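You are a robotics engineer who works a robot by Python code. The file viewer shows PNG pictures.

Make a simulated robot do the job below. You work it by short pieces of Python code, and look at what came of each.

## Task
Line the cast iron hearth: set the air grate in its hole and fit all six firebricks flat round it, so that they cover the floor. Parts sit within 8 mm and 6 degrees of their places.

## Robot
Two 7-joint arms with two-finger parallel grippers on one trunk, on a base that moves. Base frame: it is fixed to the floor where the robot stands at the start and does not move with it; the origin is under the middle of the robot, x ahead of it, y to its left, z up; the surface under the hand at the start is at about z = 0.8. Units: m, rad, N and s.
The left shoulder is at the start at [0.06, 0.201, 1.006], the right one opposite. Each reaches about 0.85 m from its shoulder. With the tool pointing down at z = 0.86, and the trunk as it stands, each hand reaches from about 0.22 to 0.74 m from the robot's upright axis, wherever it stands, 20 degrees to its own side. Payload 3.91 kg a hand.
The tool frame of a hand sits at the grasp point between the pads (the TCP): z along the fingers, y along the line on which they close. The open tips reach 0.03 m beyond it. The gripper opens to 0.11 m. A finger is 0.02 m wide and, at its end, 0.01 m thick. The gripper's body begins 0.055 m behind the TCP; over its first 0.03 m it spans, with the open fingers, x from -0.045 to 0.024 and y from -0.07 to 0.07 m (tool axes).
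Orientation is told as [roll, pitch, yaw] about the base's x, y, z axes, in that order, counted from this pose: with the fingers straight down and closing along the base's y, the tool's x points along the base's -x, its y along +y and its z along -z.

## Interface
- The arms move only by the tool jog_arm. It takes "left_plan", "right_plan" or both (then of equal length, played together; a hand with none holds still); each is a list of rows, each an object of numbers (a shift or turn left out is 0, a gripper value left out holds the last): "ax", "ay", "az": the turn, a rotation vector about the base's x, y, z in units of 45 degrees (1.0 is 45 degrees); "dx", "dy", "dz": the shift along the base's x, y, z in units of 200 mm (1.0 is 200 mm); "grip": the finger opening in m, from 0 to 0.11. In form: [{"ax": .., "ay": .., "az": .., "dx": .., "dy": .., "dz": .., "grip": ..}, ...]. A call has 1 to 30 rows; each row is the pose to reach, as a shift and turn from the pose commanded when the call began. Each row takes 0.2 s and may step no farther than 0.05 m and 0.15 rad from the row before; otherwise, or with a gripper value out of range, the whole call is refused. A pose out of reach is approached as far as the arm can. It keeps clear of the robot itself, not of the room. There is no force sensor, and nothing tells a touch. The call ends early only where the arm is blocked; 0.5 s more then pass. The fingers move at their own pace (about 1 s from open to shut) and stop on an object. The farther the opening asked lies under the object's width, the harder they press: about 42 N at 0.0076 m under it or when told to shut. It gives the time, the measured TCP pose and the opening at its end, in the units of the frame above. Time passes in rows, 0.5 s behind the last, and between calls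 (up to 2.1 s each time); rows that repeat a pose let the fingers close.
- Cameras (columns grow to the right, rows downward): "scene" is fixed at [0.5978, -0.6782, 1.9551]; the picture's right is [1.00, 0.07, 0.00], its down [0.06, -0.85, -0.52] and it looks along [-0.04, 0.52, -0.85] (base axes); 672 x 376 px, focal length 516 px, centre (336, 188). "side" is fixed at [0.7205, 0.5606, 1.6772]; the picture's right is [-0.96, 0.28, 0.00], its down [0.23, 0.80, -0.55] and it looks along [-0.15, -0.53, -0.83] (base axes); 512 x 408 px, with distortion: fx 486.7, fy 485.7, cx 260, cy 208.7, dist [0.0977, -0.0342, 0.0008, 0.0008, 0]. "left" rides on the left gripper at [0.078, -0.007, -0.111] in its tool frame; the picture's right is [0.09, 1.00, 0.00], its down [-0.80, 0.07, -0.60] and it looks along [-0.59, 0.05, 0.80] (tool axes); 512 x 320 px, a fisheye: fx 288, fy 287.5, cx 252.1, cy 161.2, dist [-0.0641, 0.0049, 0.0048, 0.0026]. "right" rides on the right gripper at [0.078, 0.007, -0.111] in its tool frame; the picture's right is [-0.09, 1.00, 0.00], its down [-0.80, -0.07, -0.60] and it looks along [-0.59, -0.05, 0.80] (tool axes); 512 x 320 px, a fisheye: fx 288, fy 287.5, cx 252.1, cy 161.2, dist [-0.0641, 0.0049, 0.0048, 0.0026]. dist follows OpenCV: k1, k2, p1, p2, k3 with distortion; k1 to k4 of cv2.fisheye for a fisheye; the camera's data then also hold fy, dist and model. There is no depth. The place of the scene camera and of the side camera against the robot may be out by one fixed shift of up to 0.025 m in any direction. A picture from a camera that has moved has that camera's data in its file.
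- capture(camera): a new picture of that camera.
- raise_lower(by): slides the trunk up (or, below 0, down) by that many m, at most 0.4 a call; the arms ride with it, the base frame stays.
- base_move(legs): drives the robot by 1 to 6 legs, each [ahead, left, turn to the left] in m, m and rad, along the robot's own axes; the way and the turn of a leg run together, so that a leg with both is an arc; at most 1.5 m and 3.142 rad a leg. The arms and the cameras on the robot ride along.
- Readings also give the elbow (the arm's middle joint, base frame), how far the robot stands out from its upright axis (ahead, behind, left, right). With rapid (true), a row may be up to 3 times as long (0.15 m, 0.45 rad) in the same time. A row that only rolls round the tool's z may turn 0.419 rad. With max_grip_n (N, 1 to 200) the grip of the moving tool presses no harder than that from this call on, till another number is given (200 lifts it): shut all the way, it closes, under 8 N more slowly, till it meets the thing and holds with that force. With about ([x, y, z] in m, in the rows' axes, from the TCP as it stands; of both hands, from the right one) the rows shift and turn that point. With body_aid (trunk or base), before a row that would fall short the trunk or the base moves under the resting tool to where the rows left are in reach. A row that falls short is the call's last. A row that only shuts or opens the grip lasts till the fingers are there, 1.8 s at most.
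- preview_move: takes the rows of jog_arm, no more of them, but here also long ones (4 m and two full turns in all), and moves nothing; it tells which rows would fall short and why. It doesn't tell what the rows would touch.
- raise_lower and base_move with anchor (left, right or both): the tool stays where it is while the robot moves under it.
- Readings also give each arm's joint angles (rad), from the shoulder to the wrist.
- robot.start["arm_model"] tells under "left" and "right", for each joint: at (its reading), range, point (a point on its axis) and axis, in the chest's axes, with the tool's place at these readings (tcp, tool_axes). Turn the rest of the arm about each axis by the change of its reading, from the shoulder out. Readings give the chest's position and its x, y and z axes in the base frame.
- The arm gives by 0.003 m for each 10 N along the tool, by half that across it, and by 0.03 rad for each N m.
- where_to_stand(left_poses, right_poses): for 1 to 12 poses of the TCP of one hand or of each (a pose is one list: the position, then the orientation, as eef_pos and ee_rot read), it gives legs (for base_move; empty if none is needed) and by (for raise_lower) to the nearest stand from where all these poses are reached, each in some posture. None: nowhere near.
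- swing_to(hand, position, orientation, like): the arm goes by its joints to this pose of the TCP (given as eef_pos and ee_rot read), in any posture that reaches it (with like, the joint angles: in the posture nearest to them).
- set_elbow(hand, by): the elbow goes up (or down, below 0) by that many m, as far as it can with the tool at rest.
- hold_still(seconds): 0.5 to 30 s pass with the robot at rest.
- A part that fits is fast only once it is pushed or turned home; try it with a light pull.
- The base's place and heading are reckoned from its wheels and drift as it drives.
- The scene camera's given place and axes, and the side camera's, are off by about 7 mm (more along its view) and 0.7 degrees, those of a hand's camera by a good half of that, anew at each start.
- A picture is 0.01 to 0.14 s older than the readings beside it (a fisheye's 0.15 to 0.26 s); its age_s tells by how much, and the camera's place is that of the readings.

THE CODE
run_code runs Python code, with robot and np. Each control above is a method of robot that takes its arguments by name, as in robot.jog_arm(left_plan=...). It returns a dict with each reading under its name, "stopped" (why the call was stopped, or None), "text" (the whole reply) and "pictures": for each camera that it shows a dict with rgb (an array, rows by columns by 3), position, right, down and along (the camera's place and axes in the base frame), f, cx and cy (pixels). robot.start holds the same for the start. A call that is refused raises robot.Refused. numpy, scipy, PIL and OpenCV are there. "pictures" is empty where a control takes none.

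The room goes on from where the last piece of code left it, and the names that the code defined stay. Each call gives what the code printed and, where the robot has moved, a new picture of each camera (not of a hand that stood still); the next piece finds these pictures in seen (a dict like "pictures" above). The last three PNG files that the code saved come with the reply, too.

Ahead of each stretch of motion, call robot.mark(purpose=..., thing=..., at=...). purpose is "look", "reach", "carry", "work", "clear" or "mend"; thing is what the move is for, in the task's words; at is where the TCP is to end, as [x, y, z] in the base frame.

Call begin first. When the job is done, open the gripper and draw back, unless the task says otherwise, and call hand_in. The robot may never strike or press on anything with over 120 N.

Request:
begin()

```text
The code runs in /workdir/runs/start0.
time_s: 0.0
left_eef_pos: [0.484, 0.1697, 1.0455]
left_ee_rot: [0.0, 0.001, 0.0]
left_finger_gap: 0.1098
left_joint angles: [-0.274, 0.422, -0.017, 1.435, -0.337, 1.388, 0.337]
left_elbow: [0.1932, 0.2703, 1.3108]
right_eef_pos: [0.4033, -0.1895, 1.0477]
right_ee_rot: [-0.001, 0.004, -0.001]
right_finger_gap: 0.1101
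right_joint angles: [-0.183, 0.178, 0.101, 1.735, -0.363, 1.347, 0.386]
right_elbow: [0.1199, -0.3072, 1.3249]
trunk travel left (down, up): [-0.45, 0.14]
robot x, y, heading: [0.0006, 0.0027, 0.001]
stands out: [0.532, 0.287, 0.341, 0.376]
chest position: [0.0032, 0.0, 1.0064]
chest axes: [[1.0, 0.0, -0.0017], [0.0, 1.0, 0.0001], [0.0017, -0.0001, 1.0]]
at 0 s; pictures: scene, right, left, side
```

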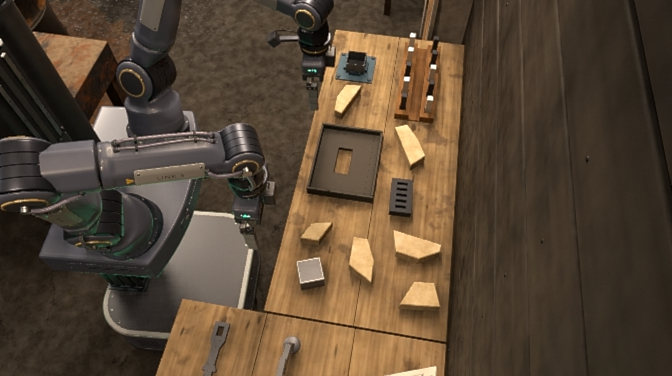

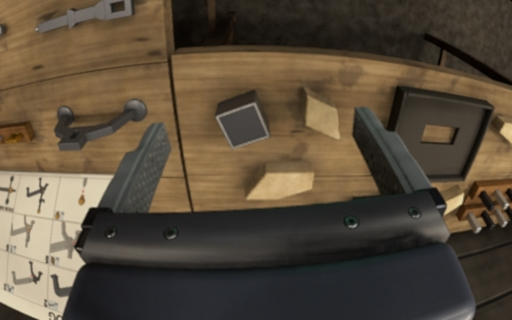

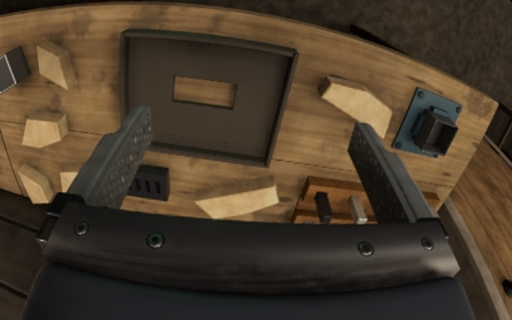

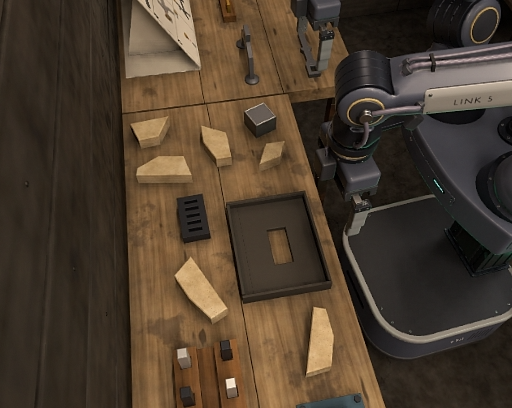

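```python
import numpy as np, cv2, os, pickle
from PIL import Image
print(robot.start.keys())
P0=robot.start['pictures']
for k,v in P0.items():
    print(k,{a:(b if a!='rgb' else b.shape) for a,b in v.items()})
print(robot.start['arm_model'])
print(robot.start['text'])
def crop(img,x0,y0,x1,y1,s,name,grid=True):
    c=img[y0:y1,x0:x1]
    c=cv2.resize(c,None,fx=s,fy=s,interpolation=cv2.INTER_CUBIC)
    c=np.ascontiguousarray(c)
    if grid:
        for x in range((x0//10+1)*10,x1,10):
            X=int((x-x0+0.5)*s)
            cv2.line(c,(X,0),(X,8),(0,255,255),1)
            if x%20==0: cv2.putText(c,str(x),(X-12,22),cv2.FONT_HERSHEY_SIMPLEX,0.4,(0,255,255),1)
        for y in range((y0//10+1)*10,y1,10):
            Y=int((y-y0+0.5)*s)
            cv2.line(c,(0,Y),(8,Y),(0,255,255),1)
            if y%20==0: cv2.putText(c,str(y),(10,Y+4),cv2.FONT_HERSHEY_SIMPLEX,0.4,(0,255,255),1)
    Image.fromarray(c).save(name)
crop(P0['scene']['rgb'],280,70,460,320,5,'a.png')
crop(P0['side']['rgb'],120,90,350,390,4,'b.png')
crop(P0['left']['rgb'],0,0,512,240,3,'c.png')
```

```text
dict_keys(['stopped', 'text', 'time_s', 'left_eef_pos', 'left_ee_rot', 'left_finger_gap', 'left_joint angles', 'left_elbow', 'right_eef_pos', 'right_ee_rot', 'right_finger_gap', 'right_joint angles', 'right_elbow', 'trunk travel left (down, up)', 'robot x, y, heading', 'stands out', 'chest position', 'chest axes', 'pictures', 'arm_model'])
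scene {'position': array([ 0.5978, -0.6782,  1.9551]), 'right': array([0.9972, 0.0744, 0.    ]), 'down': array([ 0.0634, -0.8496, -0.5236]), 'along': array([-0.0389,  0.5221, -0.852 ]), 'f': 516.5, 'cx': 336.0, 'cy': 188.0, 'age_s': 0.042, 'rgb': (376, 672, 3)}
right {'position': array([ 0.3251, -0.1839,  1.1591]), 'right': array([8.86e-02, 9.96e-01, 4.00e-04]), 'down': array([ 0.8021, -0.0716,  0.593 ]), 'along': array([ 0.5906, -0.0523, -0.8052]), 'f': 288.0, 'cx': 252.1, 'cy': 161.2, 'fy': 287.5, 'dist': array([-0.0641,  0.0049,  0.0048,  0.0026]), 'model': 'fisheye', 'age_s': 0.184, 'rgb': (320, 512, 3)}
left {'position': array([0.4063, 0.1634, 1.158 ]), 'right': array([-0.0891,  0.996 , -0.001 ]), 'down': array([0.8007, 0.0722, 0.5947]), 'along': array([ 0.5924,  0.0522, -0.804 ]), 'f': 288.0, 'cx': 252.1, 'cy': 161.2, 'fy': 287.5, 'dist': array([-0.0641,  0.0049,  0.0048,  0.0026]), 'model': 'fisheye', 'age_s': 0.224, 'rgb': (320, 512, 3)}
side {'position': array([0.7205, 0.5606, 1.6772]), 'right': array([-0.9603,  0.279 ,  0.    ]), 'down': array([ 0.2324,  0.7998, -0.5535]), 'along': array([-0.1544, -0.5315, -0.8329]), 'f': 486.7, 'cx': 260.0, 'cy': 208.7, 'fy': 485.7, 'dist': array([ 0.0977, -0.0342,  0.0008,  0.0008,  0.    ]), 'model': 'radial', 'age_s': 0.027, 'rgb': (408, 512, 3)}
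{'left': {'at': [-0.27471, 0.42185, -0.01763, 1.43518, -0.33667, 1.38754, 0.3372], 'range': [[-2.25147, 2.25147], [-1.46608, 2.05949], [-2.56563, 2.56563], [0.03491, 2.6529], [-2.86234, 2.86234], [-2.00713, 2.00713], [-3.00197, 3.00197]], 'point': [[0.0586, 0.1463, -0.1509], [0.0583, 0.2015, 0.0003], [0.0981, 0.2227, 0.0911], [0.191, 0.272, 0.3031], [0.2837, 0.2395, 0.2851], [0.4806, 0.1705, 0.2469], [0.4808, 0.1705, 0.1769]], 'axis': [[-0.0016, 0.343, 0.9394], [0.2719, 0.9041, -0.3297], [-0.3925, -0.2086, -0.8958], [0.2563, 0.9106, -0.3243], [-0.9283, 0.3254, 0.18], [0.3309, 0.9437, 0.0007], [-0.0024, 0.0001, 1.0]], 'slides': [False, False, False, False, False, False, False], 'tcp': [0.4811, 0.1705, 0.0419], 'tool_axes': [[-1.0, 0.0, -0.0024], [0.0, 1.0, -0.0001], [0.0024, -0.0001, -1.0]]}, 'right': {'at': [-0.18378, 0.1782, 0.10088, 1.73398, -0.36268, 1.34687, 0.38624], 'range': [[-2.25147, 2.25147], [-1.46608, 2.05949], [-2.56563, 2.56563], [0.03491, 2.6529], [-2.86234, 2.86234], [-2.00713, 2.00713], [-3.00197, 3.00197]], 'point': [[0.0586, -0.1461, -0.1508], [0.0583, -0.2013, 0.0003], [0.0758, -0.2324, 0.0952], [0.1167, -0.3051, 0.3167], [0.2069, -0.2684, 0.2947], [0.3986, -0.1905, 0.2481], [0.3988, -0.1905, 0.1781]], 'axis': [[0.0016, 0.3428, -0.9394], [-0.1834, 0.9236, 0.3367], [0.1727, -0.3069, 0.9359], [-0.2799, 0.8957, 0.3454], [0.9038, 0.3673, -0.2199], [-0.3766, 0.9264, -0.0008], [0.0024, 0.0002, -1.0]], 'slides': [False, False, False, False, False, False, False], 'tcp': [0.3991, -0.1904, 0.0431], 'tool_axes': [[-1.0, 0.0, -0.0024], [0.0, 1.0, 0.0001], [0.0024, 0.0002, -1.0]]}}
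time_s: 0.0
left_eef_pos: [0.484, 0.1697, 1.0455]
left_ee_rot: [0.0, 0.001, 0.0]
left_finger_gap: 0.1098
left_joint angles: [-0.274, 0.422, -0.017, 1.435, -0.337, 1.388, 0.337]
left_elbow: [0.1932, 0.2703, 1.3108]
right_eef_pos: [0.4033, -0.1895, 1.0477]
right_ee_rot: [-0.001, 0.004, -0.001]
right_finger_gap: 0.1101
right_joint angles: [-0.183, 0.178, 0.101, 1.735, -0.363, 1.347, 0.386]
right_elbow: [0.1199, -0.3072, 1.3249]
trunk travel left (down, up): [-0.45, 0.14]
robot x, y, heading: [0.0006, 0.0027, 0.001]
stands out: [0.532, 0.287, 0.341, 0.376]
chest position: [0.0032, 0.0, 1.0064]
chest axes: [[1.0, 0.0, -0.0017], [0.0, 1.0, 0.0001], [0.0017, -0.0001, 1.0]]
at 0 s; pictures: a.png, b.png, c.png
```

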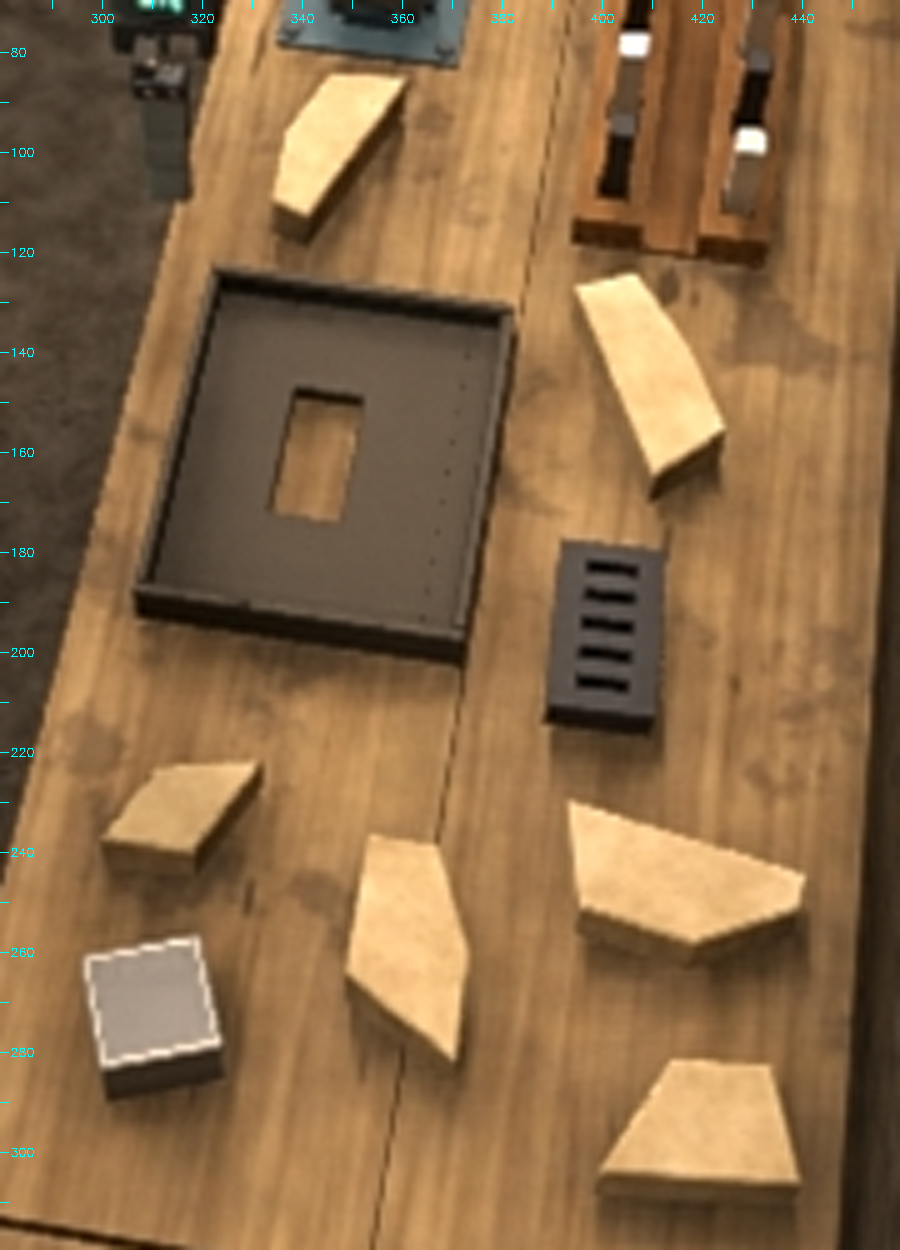

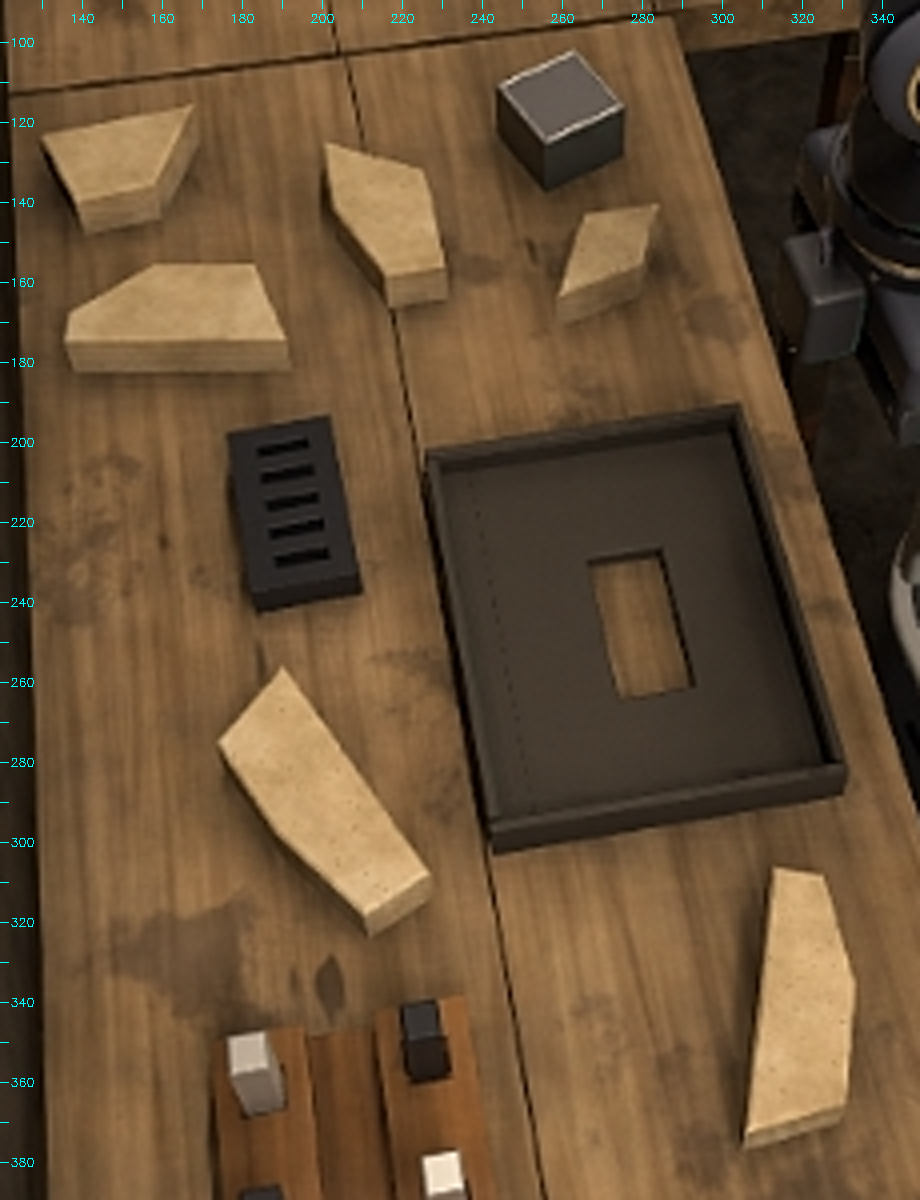

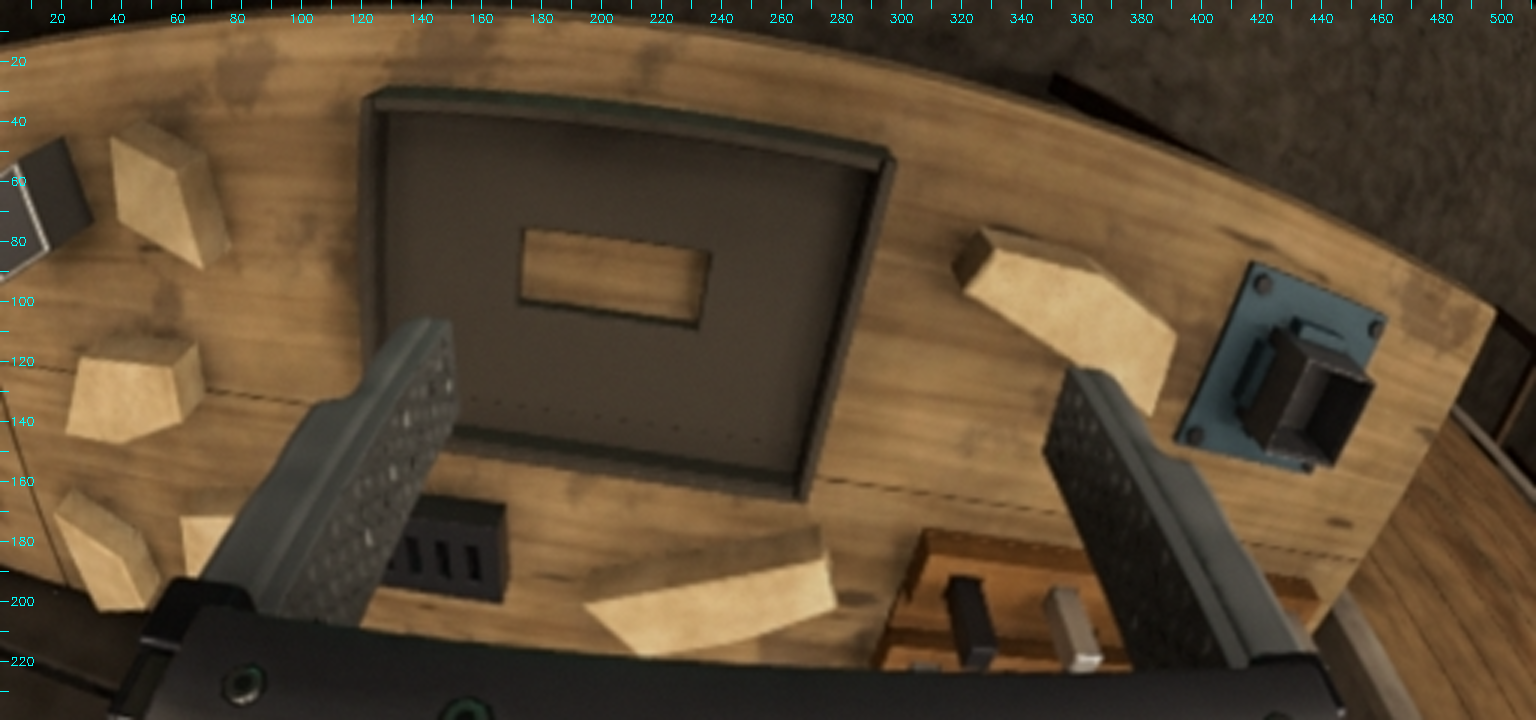

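```python
def proj(cam,X):
    X=np.atleast_2d(np.asarray(X,float))
    d=X-np.asarray(cam['position'])
    x=d@np.asarray(cam['right']);y=d@np.asarray(cam['down']);z=d@np.asarray(cam['along'])
    fx=cam['f'];fy=cam.get('fy',fx)
    m=cam.get('model')
    if m=='fisheye':
        r=np.hypot(x,y);th=np.arctan2(r,z);k=cam['dist']
        td=th*(1+k[0]*th**2+k[1]*th**4+k[2]*th**6+k[3]*th**8)
        s=td/np.maximum(r,1e-12);u=x*s;v=y*s
    elif m=='radial':
        a=x/z;b=y/z;r2=a*a+b*b;k=cam['dist']
        g=1+k[0]*r2+k[1]*r2**2+k[4]*r2**3
        u=a*g+2*k[2]*a*b+k[3]*(r2+2*a*a);v=b*g+k[2]*(r2+2*b*b)+2*k[3]*a*b
    else:
        u=x/z;v=y/z
    return np.stack([fx*u+cam['cx'],fy*v+cam['cy']],1)
def ray(cam,uv):
    uv=np.atleast_2d(np.asarray(uv,float))
    fx=cam['f'];fy=cam.get('fy',fx)
    u=(uv[:,0]-cam['cx'])/fx;v=(uv[:,1]-cam['cy'])/fy
    m=cam.get('model')
    if m=='fisheye':
        k=cam['dist'];td=np.hypot(u,v);th=td.copy()
        for i in range(20):
            f=th*(1+k[0]*th**2+k[1]*th**4+k[2]*th**6+k[3]*th**8)-td
            df=1+3*k[0]*th**2+5*k[1]*th**4+7*k[2]*th**6+9*k[3]*th**8
            th=th-f/df
        s=np.sin(th)/np.maximum(td,1e-12);d=np.stack([u*s,v*s,np.cos(th)],1)
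    elif m=='radial':
        k=cam['dist'];a=u.copy();b=v.copy()
        for i in range(30):
            r2=a*a+b*b;g=1+k[0]*r2+k[1]*r2**2+k[4]*r2**3
            a=(u-2*k[2]*a*b-k[3]*(r2+2*a*a))/g;b=(v-k[2]*(r2+2*b*b)-2*k[3]*a*b)/g
        d=np.stack([a,b,np.ones_like(a)],1)
    else: d=np.stack([u,v,np.ones_like(u)],1)
    R=np.stack([cam['right'],cam['down'],cam['along']],0)
    d=d@R
    return d/np.linalg.norm(d,axis=1,keepdims=True)
def onz(cam,uv,z):
    d=ray(cam,uv);p=np.asarray(cam['position'])
    return p+d*((z-p[2])/d[:,2])[:,None]
def tiles(items,s,name,cols=3,gamma=1.0,step=5):
    ims=[]
    for img,x0,y0,w,h in items:
        x0=int(x0);y0=int(y0)
        pad=np.pad(img,((100,100),(100,100),(0,0)))
        c=pad[y0+100:y0+100+h,x0+100:x0+100+w]
        c=(255*(c/255.)**gamma).astype(np.uint8)
        c=np.ascontiguousarray(cv2.resize(c,None,fx=s,fy=s,interpolation=cv2.INTER_CUBIC))
        for x in range((x0//step+1)*step,x0+w,step):
            X=int((x-x0+0.5)*s);cv2.line(c,(X,0),(X,6),(0,255,255),1)
            if x%(2*step)==0: cv2.putText(c,str(x),(X-12,18),cv2.FONT_HERSHEY_SIMPLEX,0.4,(0,255,255),1)
        for y in range((y0//step+1)*step,y0+h,step):
            Y=int((y-y0+0.5)*s);cv2.line(c,(0,Y),(6,Y),(0,255,255),1)
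            if y%(2*step)==0: cv2.putText(c,str(y),(8,Y+4),cv2.FONT_HERSHEY_SIMPLEX,0.4,(0,255,255),1)
        ims.append(c)
    H=max(i.shape[0] for i in ims);W=max(i.shape[1] for i in ims)
    rows=(len(ims)+cols-1)//cols
    out=np.zeros((rows*H,cols*W,3),np.uint8)
    for i,c in enumerate(ims):
        out[(i//cols)*H:(i//cols)*H+c.shape[0],(i%cols)*W:(i%cols)*W+c.shape[1]]=c
    Image.fromarray(out).save(name)
sc=P0['scene']['rgb'];sd=P0['side']['rgb']
tiles([(sc,320,75,60,50),(sc,380,120,60,50),(sc,290,205,60,50),(sc,330,235,60,50),(sc,385,220,60,50),(sc,390,270,60,50)],8,'a.png')
tiles([(sd,285,300,70,80),(sd,165,250,70,80),(sd,240,115,70,80),(sd,180,105,70,80),(sd,128,125,70,80),(sd,120,95,70,80)],7,'b.png')
crop(P0['right']['rgb'],200,60,512,240,5,'c.png')
```

```text
at 0 s; pictures: a.png, b.png, c.png
```

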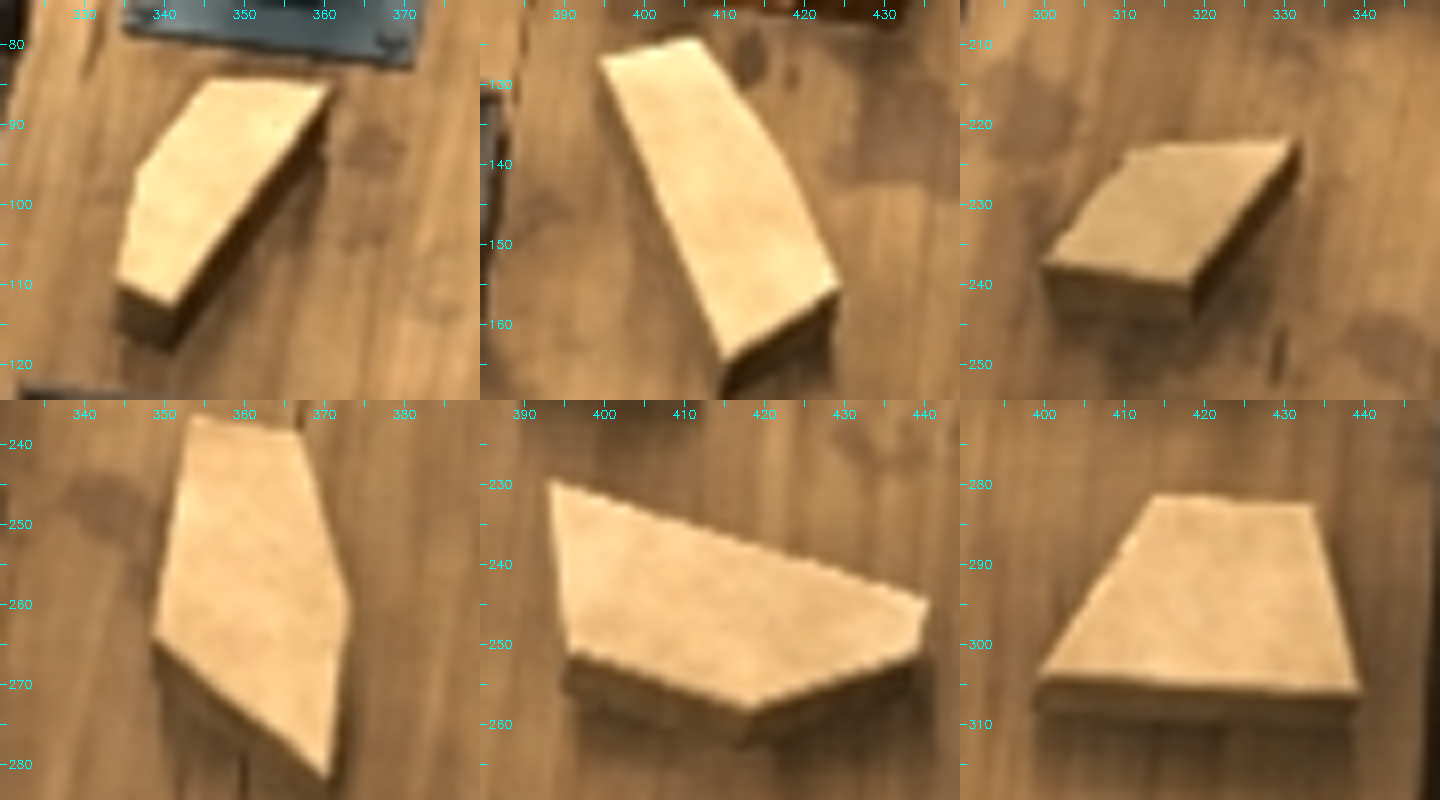

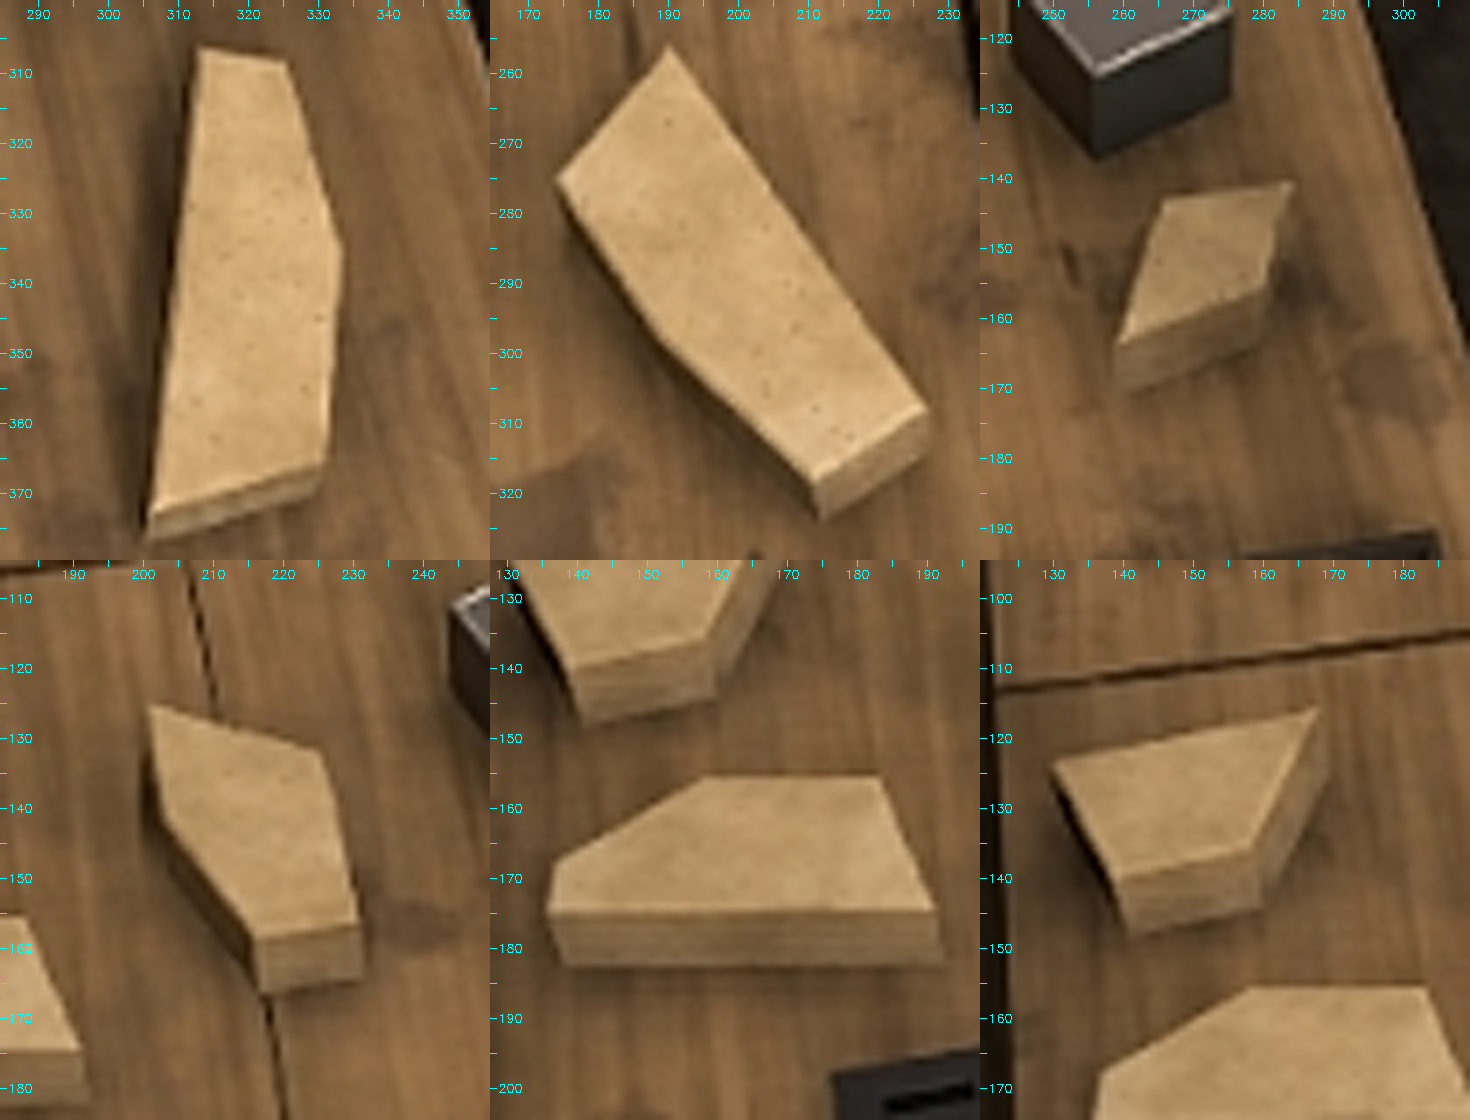

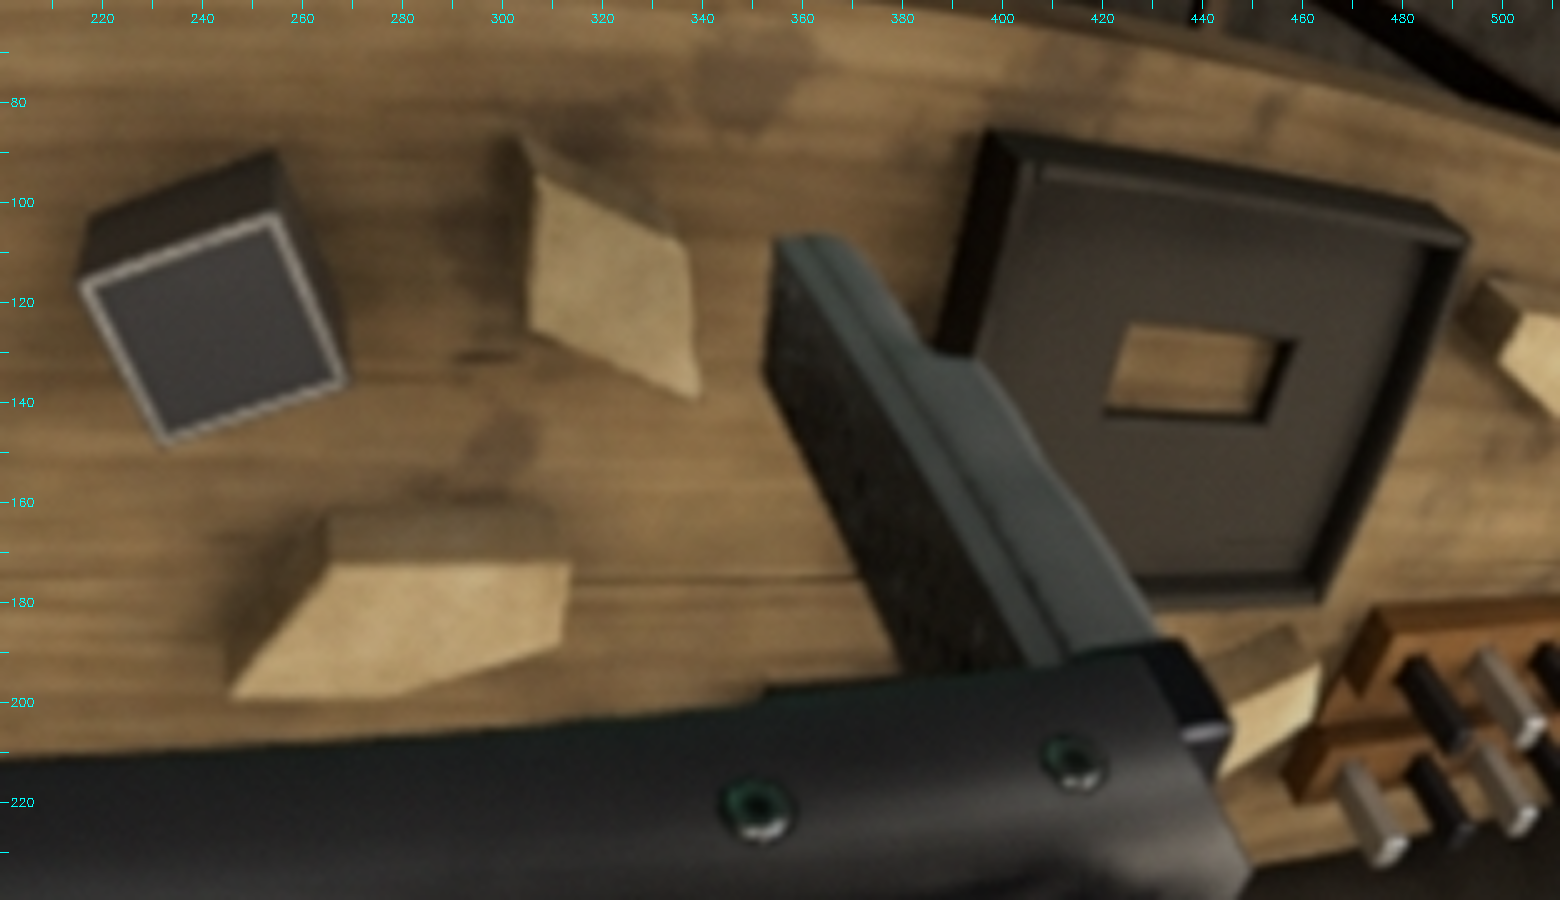

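```python
lf=P0['left']['rgb'];rt=P0['right']['rgb']
tiles([(sc,298,115,125,105)],10,'a.png',cols=1,gamma=0.6)
tiles([(sd,168,180,170,130)],8,'b.png',cols=1,gamma=0.6)
tiles([(lf,110,20,200,190)],6,'c.png',cols=1,gamma=0.6)
```

```text
at 0 s; pictures: a.png, b.png, c.png
```

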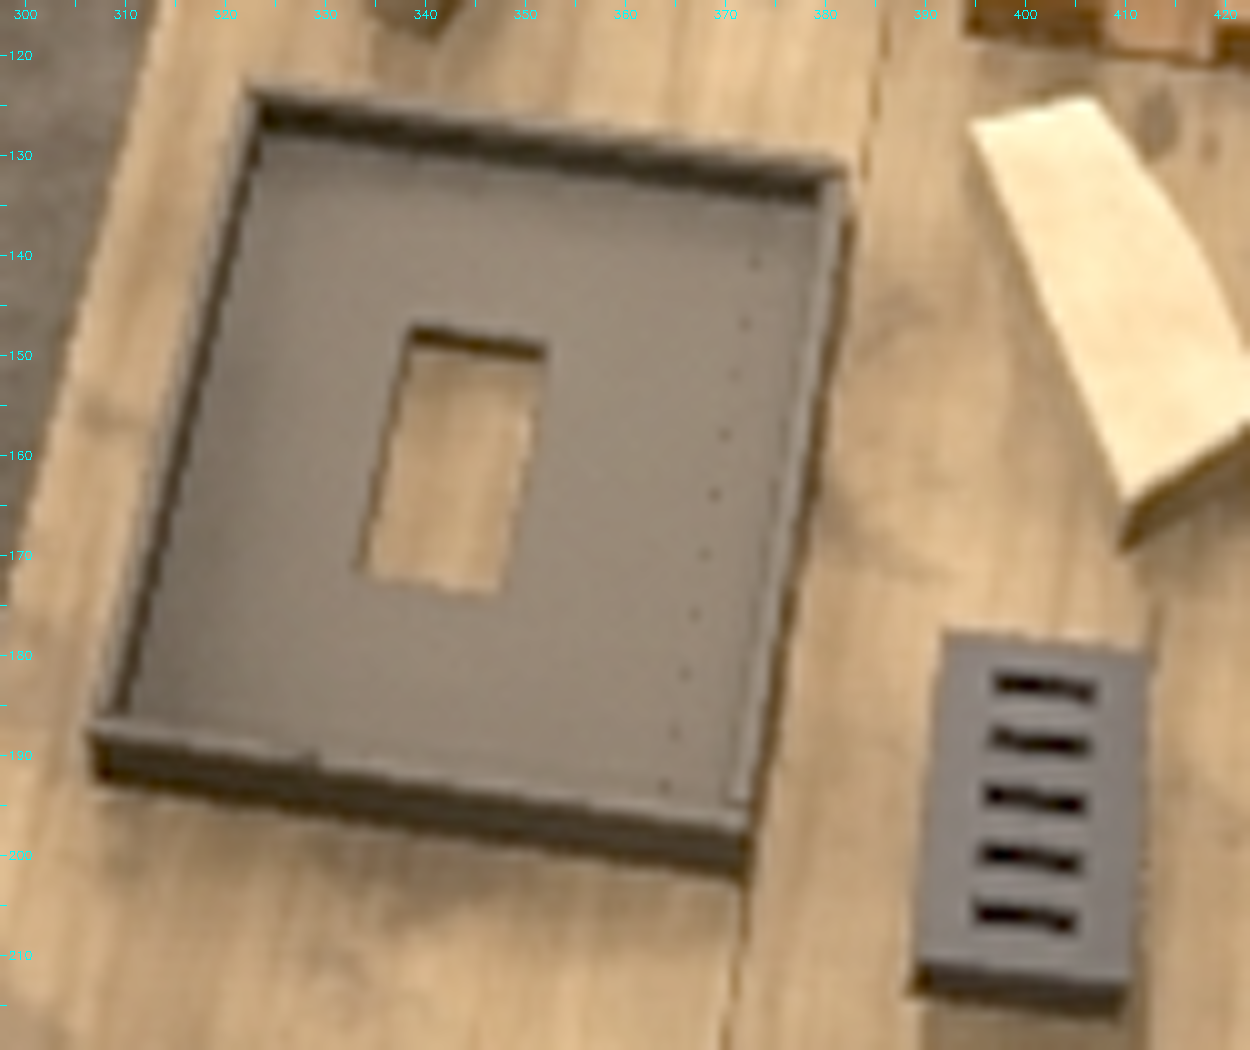

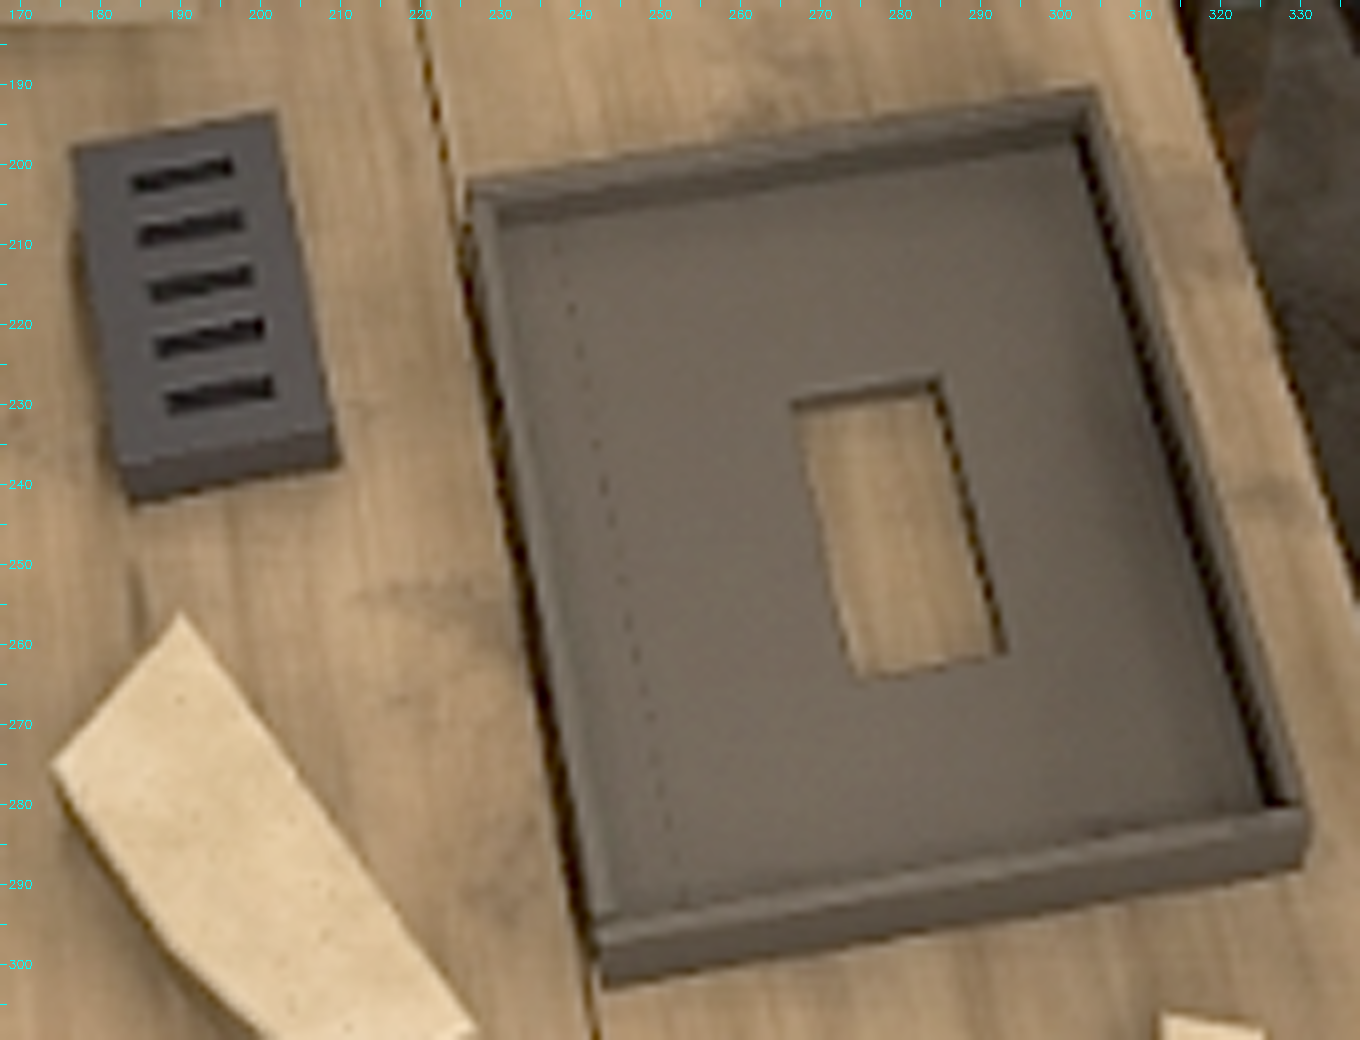

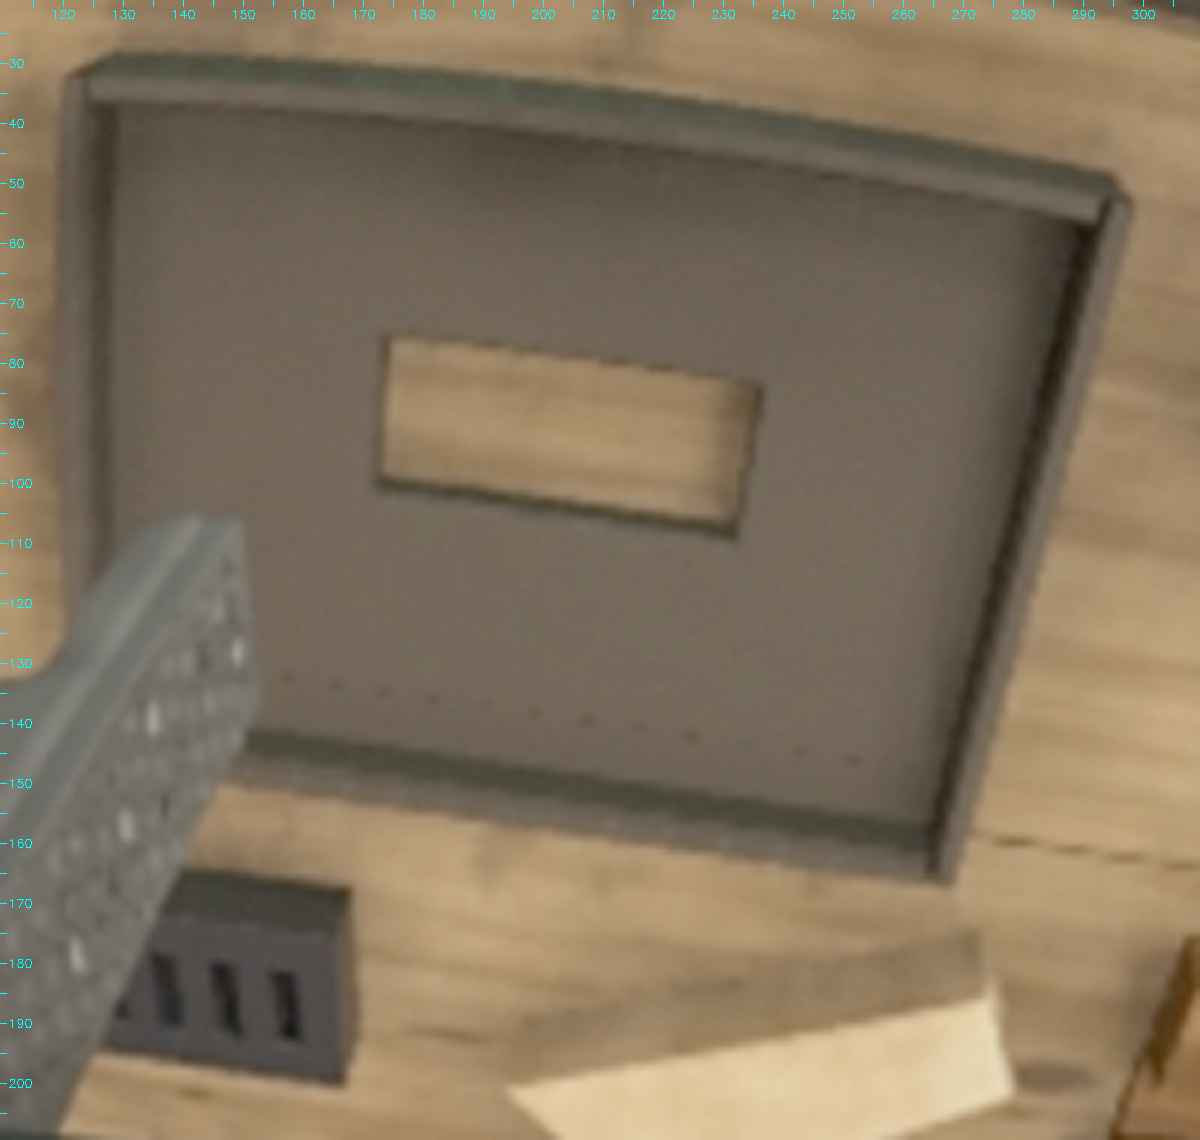

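```python
from scipy.optimize import least_squares
from scipy.spatial.transform import Rotation as Rot
def px(X,Y,ox,oy,x0,y0,s): return (x0+(X-ox)/s-0.5,y0+(Y-oy)/s-0.5)
obs=[]
def add(cam,name,pts,org,s):
    for i,p in enumerate(pts):
        if p is not None: obs.append((cam,f'{name}{i}',px(p[0],p[1],*org,s)))
add('scene','A',[(208,78),(136,174),(116,281),(174,305),(331,87)],(0,0,320,75),8)
add('side','A',[(326,462),(343,252),(286,61),(200,47),(149,513)],(0,0,285,300),7)
add('left','A',[(1176,334),(1100,274),(997,245),(963,291),(1151,415)],(0,0,0,0),3)
add('scene','B',[(600,59),(726,362),(840,287),(781,149),(696,37)],(480,0,380,120),8)
add('side','B',[(929,408),(669,45),(556,178),(663,338),(815,484)],(490,0,165,250),7)
add('left','B',[(824,559),(584,604),(645,657),None,(836,606)],(0,0,0,0),3)
add('scene','C',[(1130,149),(1041,263),(1191,284),(1297,139)],(960,0,290,205),8)
add('side','C',[(1265,283),(1295,182),(1165,201),(1116,346)],(980,0,240,115),7)
add('right','C',[(684,245),(538,174),(530,326),(700,400)],(0,0,200,60),5)
add('left','C',[(175,171),(111,139),(118,220),(202,269)],(0,0,0,0),3)
add('scene','D',[(190,415),(154,638),(329,781),(350,604),(299,425)],(0,400,330,235),8)
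add('side','D',[(359,919),(320,753),(149,705),(161,816),(256,936)],(0,560,180,105),7)
add('right','D',[(571,562),(331,564),(230,698),None,(560,642)],(0,0,200,60),5)
add('scene','E',[(549,480),(568,650),(750,708),(919,648),(931,601)],(480,400,385,220),8)
add('side','E',[(935,910),(879,777),(705,776),(555,864),(549,911)],(490,560,128,125),7)
add('scene','F',[(1155,494),(1039,673),(1360,692),(1311,503)],(960,400,390,270),8)
add('side','F',[(1252,848),(1319,707),(1053,764),(1117,880)],(980,560,120,95),7)
# hearth rim outer top (H): order (-x,+y),(-x,-y),(+x,-y),(+x,+y)
add('scene','H',[(238,82),(85,730),(752,833),(852,160)],(0,0,298,115),10)
add('side','H',[(1310,810),(1098,86),(467,181),(594,940)],(0,0,168,180),8)
add('left','H',[(1134,200),(64,76),None,(950,886)],(0,0,110,20),6)
add('right','H',[(1470,240),(1020,160),None,(1322,603)],(0,0,200,60),5)
# hole top
add('scene','O',[(408,323),(355,578),(502,600),(549,342)],(0,0,298,115),10)
add('side','O',[(1009,654),(941,373),(787,400),(851,683)],(0,0,168,180),8)
add('left','O',[(765,384),(382,332),(373,488),(738,543)],(0,0,110,20),6)
add('right','O',[(1298,339),(1128,322),(1101,419),(1267,425)],(0,0,200,60),5)
# grate top
add('scene','G',[(942,630),(912,960),(1133,983),(1156,652)],(0,0,298,115),10)
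add('side','G',[(335,424),(276,111),(69,147),(120,467)],(0,0,168,180),8)
add('left','G',[(338,932),None,None,(343,1087)],(0,0,110,20),6)
# table-level points
add('side','T',[(1301,868),None,None,(603,989)],(0,0,168,180),8)
add('scene','T',[None,(92,783),(745,882),None],(0,0,298,115),10)
add('left','T',[(1116,178),(112,54),None,None],(0,0,110,20),6)
add('right','T',[(1432,202),(986,129),None,None],(0,0,200,60),5)
names=sorted(set(o[1] for o in obs))
grp=lambda n: 'b' if n[0] in 'ABCDEF' else n[0]
groups=['b','H','O','G','T']
cams=['scene','side','left','right']
def adj(cam,d):
    c=dict(cam);R=Rot.from_rotvec(d[3:6]).as_matrix()
    c['position']=np.asarray(cam['position'])+d[:3]
    M=np.stack([cam['right'],cam['down'],cam['along']],1);u,_,vt=np.linalg.svd(M);M=R@u@vt
    c['right'],c['down'],c['along']=M[:,0],M[:,1],M[:,2]
    return c
def unpack(x):
    C={c:adj(P0[c],x[6*i:6*i+6]) for i,c in enumerate(cams)}
    z=dict(zip(groups,x[24:29]))
    Pn={n:np.r_[x[32+2*i:34+2*i],z[grp(n)]] for i,n in enumerate(names)}
    return C,z,Pn
def res(x):
    C,z,Pn=unpack(x);r=[]
    for c,n,uv in obs:
        e=(proj(C[c],Pn[n])[0]-uv)/0.4
        if n=='B3' : e=e*0.5
        r+=list(e)
    for i,c in enumerate(cams):
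        d=x[6*i:6*i+6]
        if i<2: r+=list((d[:3]-x[29:32])/0.007)+list(d[3:]/np.radians(0.5))
        else: r+=list(d[:3]/0.003)+list(d[3:]/np.radians(0.3))
    r+=list(x[29:32]/0.012)
    return np.array(r)
x0=np.zeros(32+2*len(names));x0[24:29]=[0.825,0.825,0.81,0.825,0.8]
for i,n in enumerate(names):
    c,_,uv=[o for o in obs if o[1]==n][0];x0[32+2*i:34+2*i]=onz(P0[c],uv,0.82)[0,:2]
sol=least_squares(res,x0,loss='soft_l1');C0,Z0,PT=unpack(sol.x)
print(np.round(sol.x[:24].reshape(4,6),4),Z0,sol.x[29:32],np.std(sol.fun))
for c,n,uv in obs:
    e=proj(C0[c],PT[n])[0]-uv
    if np.hypot(*e)>0.8: print(c,n,e.round(2))
poly={k:np.array([PT[n][:2] for n in names if n[0]==k]) for k in 'ABCDEFHOGT'}
def info(p):
    e=np.roll(p,-1,0)-p;L=np.hypot(*e.T);a=np.degrees(np.arctan2(e[:,1],e[:,0]))
    ang=180-((a-np.roll(a,1))%360)
    return f"L {np.round(L*1000,1)} dir {a.round(1)} ang {ang.round(1)} area {0.5e6*np.sum(p[:,0]*np.roll(p[:,1],-1)-p[:,1]*np.roll(p[:,0],-1)):.0f} c {p.mean(0).round(4)}"
for k,p in poly.items(): print(k,info(p));print(p.round(4).tolist())
```

```text
[[ 0.002   0.0048 -0.0181  0.0093  0.0027  0.0038]
 [ 0.0017  0.0047 -0.0134  0.0003  0.0006  0.0072]
 [ 0.0022  0.0007 -0.0034  0.0098  0.0005 -0.0002]
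 [-0.0024 -0.0009  0.0079 -0.0013 -0.0008 -0.0017]] {'b': np.float64(0.8343800844132365), 'H': np.float64(0.8313418632768141), 'O': np.float64(0.8149186201397074), 'G': np.float64(0.8315723832832026), 'T': np.float64(0.8064455561043935)} [ 0.00161285  0.00410429 -0.01391721] 0.726411839969433
side C3 [ 0.26 -0.93]
left C1 [-0.02 -0.9 ]
scene D2 [-0.09 -1.34]
side H0 [0.43 0.92]
left H0 [-1.07  0.28]
right H0 [ 0.15 -1.33]
A L [ 51.9  49.7  23.7 117.8  44.2] dir [-115.3  -95.3  -25.    65.2 -179.5] ang [115.8 160.  109.7  89.8  64.6] area 3962 c [0.5415 0.3201]
[[0.5435, 0.3699], [0.5213, 0.323], [0.5167, 0.2735], [0.5382, 0.2635], [0.5876, 0.3704]]
B L [128.8  49.1  55.9  56.1  34.3] dir [ -70.4   40.7  109.9  121.1 -160.6] ang [ 89.8  68.8 110.8 168.8 101.7] area 5156 c [0.7304 0.1776]
[[0.6869, 0.2248], [0.7301, 0.1035], [0.7673, 0.1355], [0.7483, 0.1881], [0.7193, 0.2362]]
C L [45.4 43.7 58.1 50.8] dir [-119.1   -3.7   60.5 -170.9] ang [128.2  64.6 115.7  51.4] area 2050 c [ 0.5031 -0.1073]
[[0.4907, -0.0887], [0.4687, -0.1284], [0.5123, -0.1313], [0.5409, -0.0807]]
D L [72.4 62.8 50.6 58.6 32.5] dir [-94.6 -35.   84.7 107.8 176.6] ang [ 91.2 120.4  60.4 156.9 111.1] area 4256 c [ 0.6199 -0.1647]
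[[0.5954, -0.1167], [0.5895, -0.1888], [0.641, -0.2249], [0.6457, -0.1745], [0.6278, -0.1186]]
E L [ 56.4  54.6  54.6  17.1 117.1] dir [-83.4 -15.6  24.7  75.8 164.5] ang [ 67.9 112.2 139.8 128.8  91.3] area 4851 c [ 0.7471 -0.1311]
[[0.6897, -0.09], [0.6962, -0.146], [0.7488, -0.1606], [0.7984, -0.1378], [0.8025, -0.1212]]
F L [63.9 88.1 56.2 43.8] dir [-119.9    1.2  102.8 -178.4] ang [121.5  58.9  78.4 101.2] area 3617 c [ 0.7558 -0.2453]
[[0.7388, -0.2184], [0.7069, -0.2737], [0.795, -0.2719], [0.7825, -0.2171]]
H L [213.9 168.7 214.7 168.7] dir [-95.2  -5.4  84.7 174.9] ang [90.1 90.2 89.8 89.9] area 36147 c [0.5616 0.1123]
[[0.4874, 0.2265], [0.4678, 0.0135], [0.6357, -0.0024], [0.6554, 0.2114]]
O L [82.8 38.2 82.4 38.2] dir [-95.6  -4.3  84.4 175.1] ang [90.7 88.7 91.3 89.3] area 3153 c [0.5542 0.117 ]
[[0.5392, 0.1597], [0.5312, 0.0774], [0.5693, 0.0745], [0.5773, 0.1565]]
G L [98.2 54.1 97.5 54.3] dir [-93.1  -3.   86.8 176.3] ang [89.4 89.9 90.2 90.5] area 5305 c [0.7075 0.0106]
[[0.6831, 0.0612], [0.6777, -0.0368], [0.7318, -0.0397], [0.7373, 0.0577]]
T L [214.9 169.2 216.4 167.7] dir [-95.3  -5.7  85.1 174.8] ang [90.  90.5 89.1 90.4] area 36335 c [0.5621 0.1129]
[[0.4882, 0.228], [0.4683, 0.014], [0.6367, -0.003], [0.6552, 0.2126]]
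at 0 s; pictures: none, as the robot has not moved
```

```python
def tri(os_):
    A=np.zeros((3,3));b=np.zeros(3)
    for cam,uv in os_:
        d=ray(cam,uv)[0];M=np.eye(3)-np.outer(d,d);A+=M;b+=M@cam['position']
    return np.linalg.solve(A,b)
print('table front',onz(C0['scene'],[(265,311),(337,31),(446,343),(464,45),(183,299),(156,376)],0.805).round(3))
print('side',onz(C0['side'],[(290,94),(383,406),(122,113),(130,400),(335,86)],0.805).round(3))
def ortho(cam,img,z,x0,x1,y0,y1,res_=0.001):
    xs=np.arange(x0,x1,res_);ys=np.arange(y1,y0,-res_)
    X,Y=np.meshgrid(xs,ys);uv=proj(cam,np.stack([X.ravel(),Y.ravel(),np.full(X.size,z)],1)).astype(np.float32)
    return cv2.remap(img,uv[:,0].reshape(X.shape),uv[:,1].reshape(X.shape),cv2.INTER_CUBIC)
tiles([(sc,60,150,280,226)],4,'a.png',cols=1,gamma=0.6,step=10)
tiles([(sd,280,0,232,408)],3,'b.png',cols=1,gamma=0.6,step=10)
for y in [-0.0,]:
    print(robot.where_to_stand(left_poses=[[0.7075,0.0106,0.85,0,0,1.517],[0.73,0.16,0.855,0,0,1.913],[0.55,0.335,0.855,0,0,1.138],[0.554,0.117,0.85,0,0,1.48]],
      right_poses=[[0.75,-0.245,0.855,0,0,0.02],[0.735,-0.13,0.855,0,0,-0.27],[0.61,0.14,0.86,0,0,1.48],[0.55,0.04,0.86,0,0,3.05],[0.5,0.085,0.86,0,0,-1.66],[0.5,-0.107,0.855,0,0,1.056]]))
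```

```text
table front [[ 0.408 -0.303  0.805]
 [ 0.499  0.626  0.805]
 [ 0.812 -0.344  0.805]
 [ 0.9    0.593  0.805]
 [ 0.217 -0.29   0.805]
 [ 0.2   -0.461  0.805]]
side [[ 0.401 -0.295  0.805]
 [ 0.478  0.446  0.805]
 [ 0.811 -0.341  0.805]
 [ 0.877  0.324  0.805]
 [ 0.283 -0.291  0.805]]
{'stopped': None, 'text': 'legs: [[0.225, 0.075, 0.0]]\nby: 0.1', 'legs': [[0.225, 0.075, 0.0]], 'by': 0.1, 'pictures': {}}
at 0 s; pictures: scene, side, a.png, b.png
```

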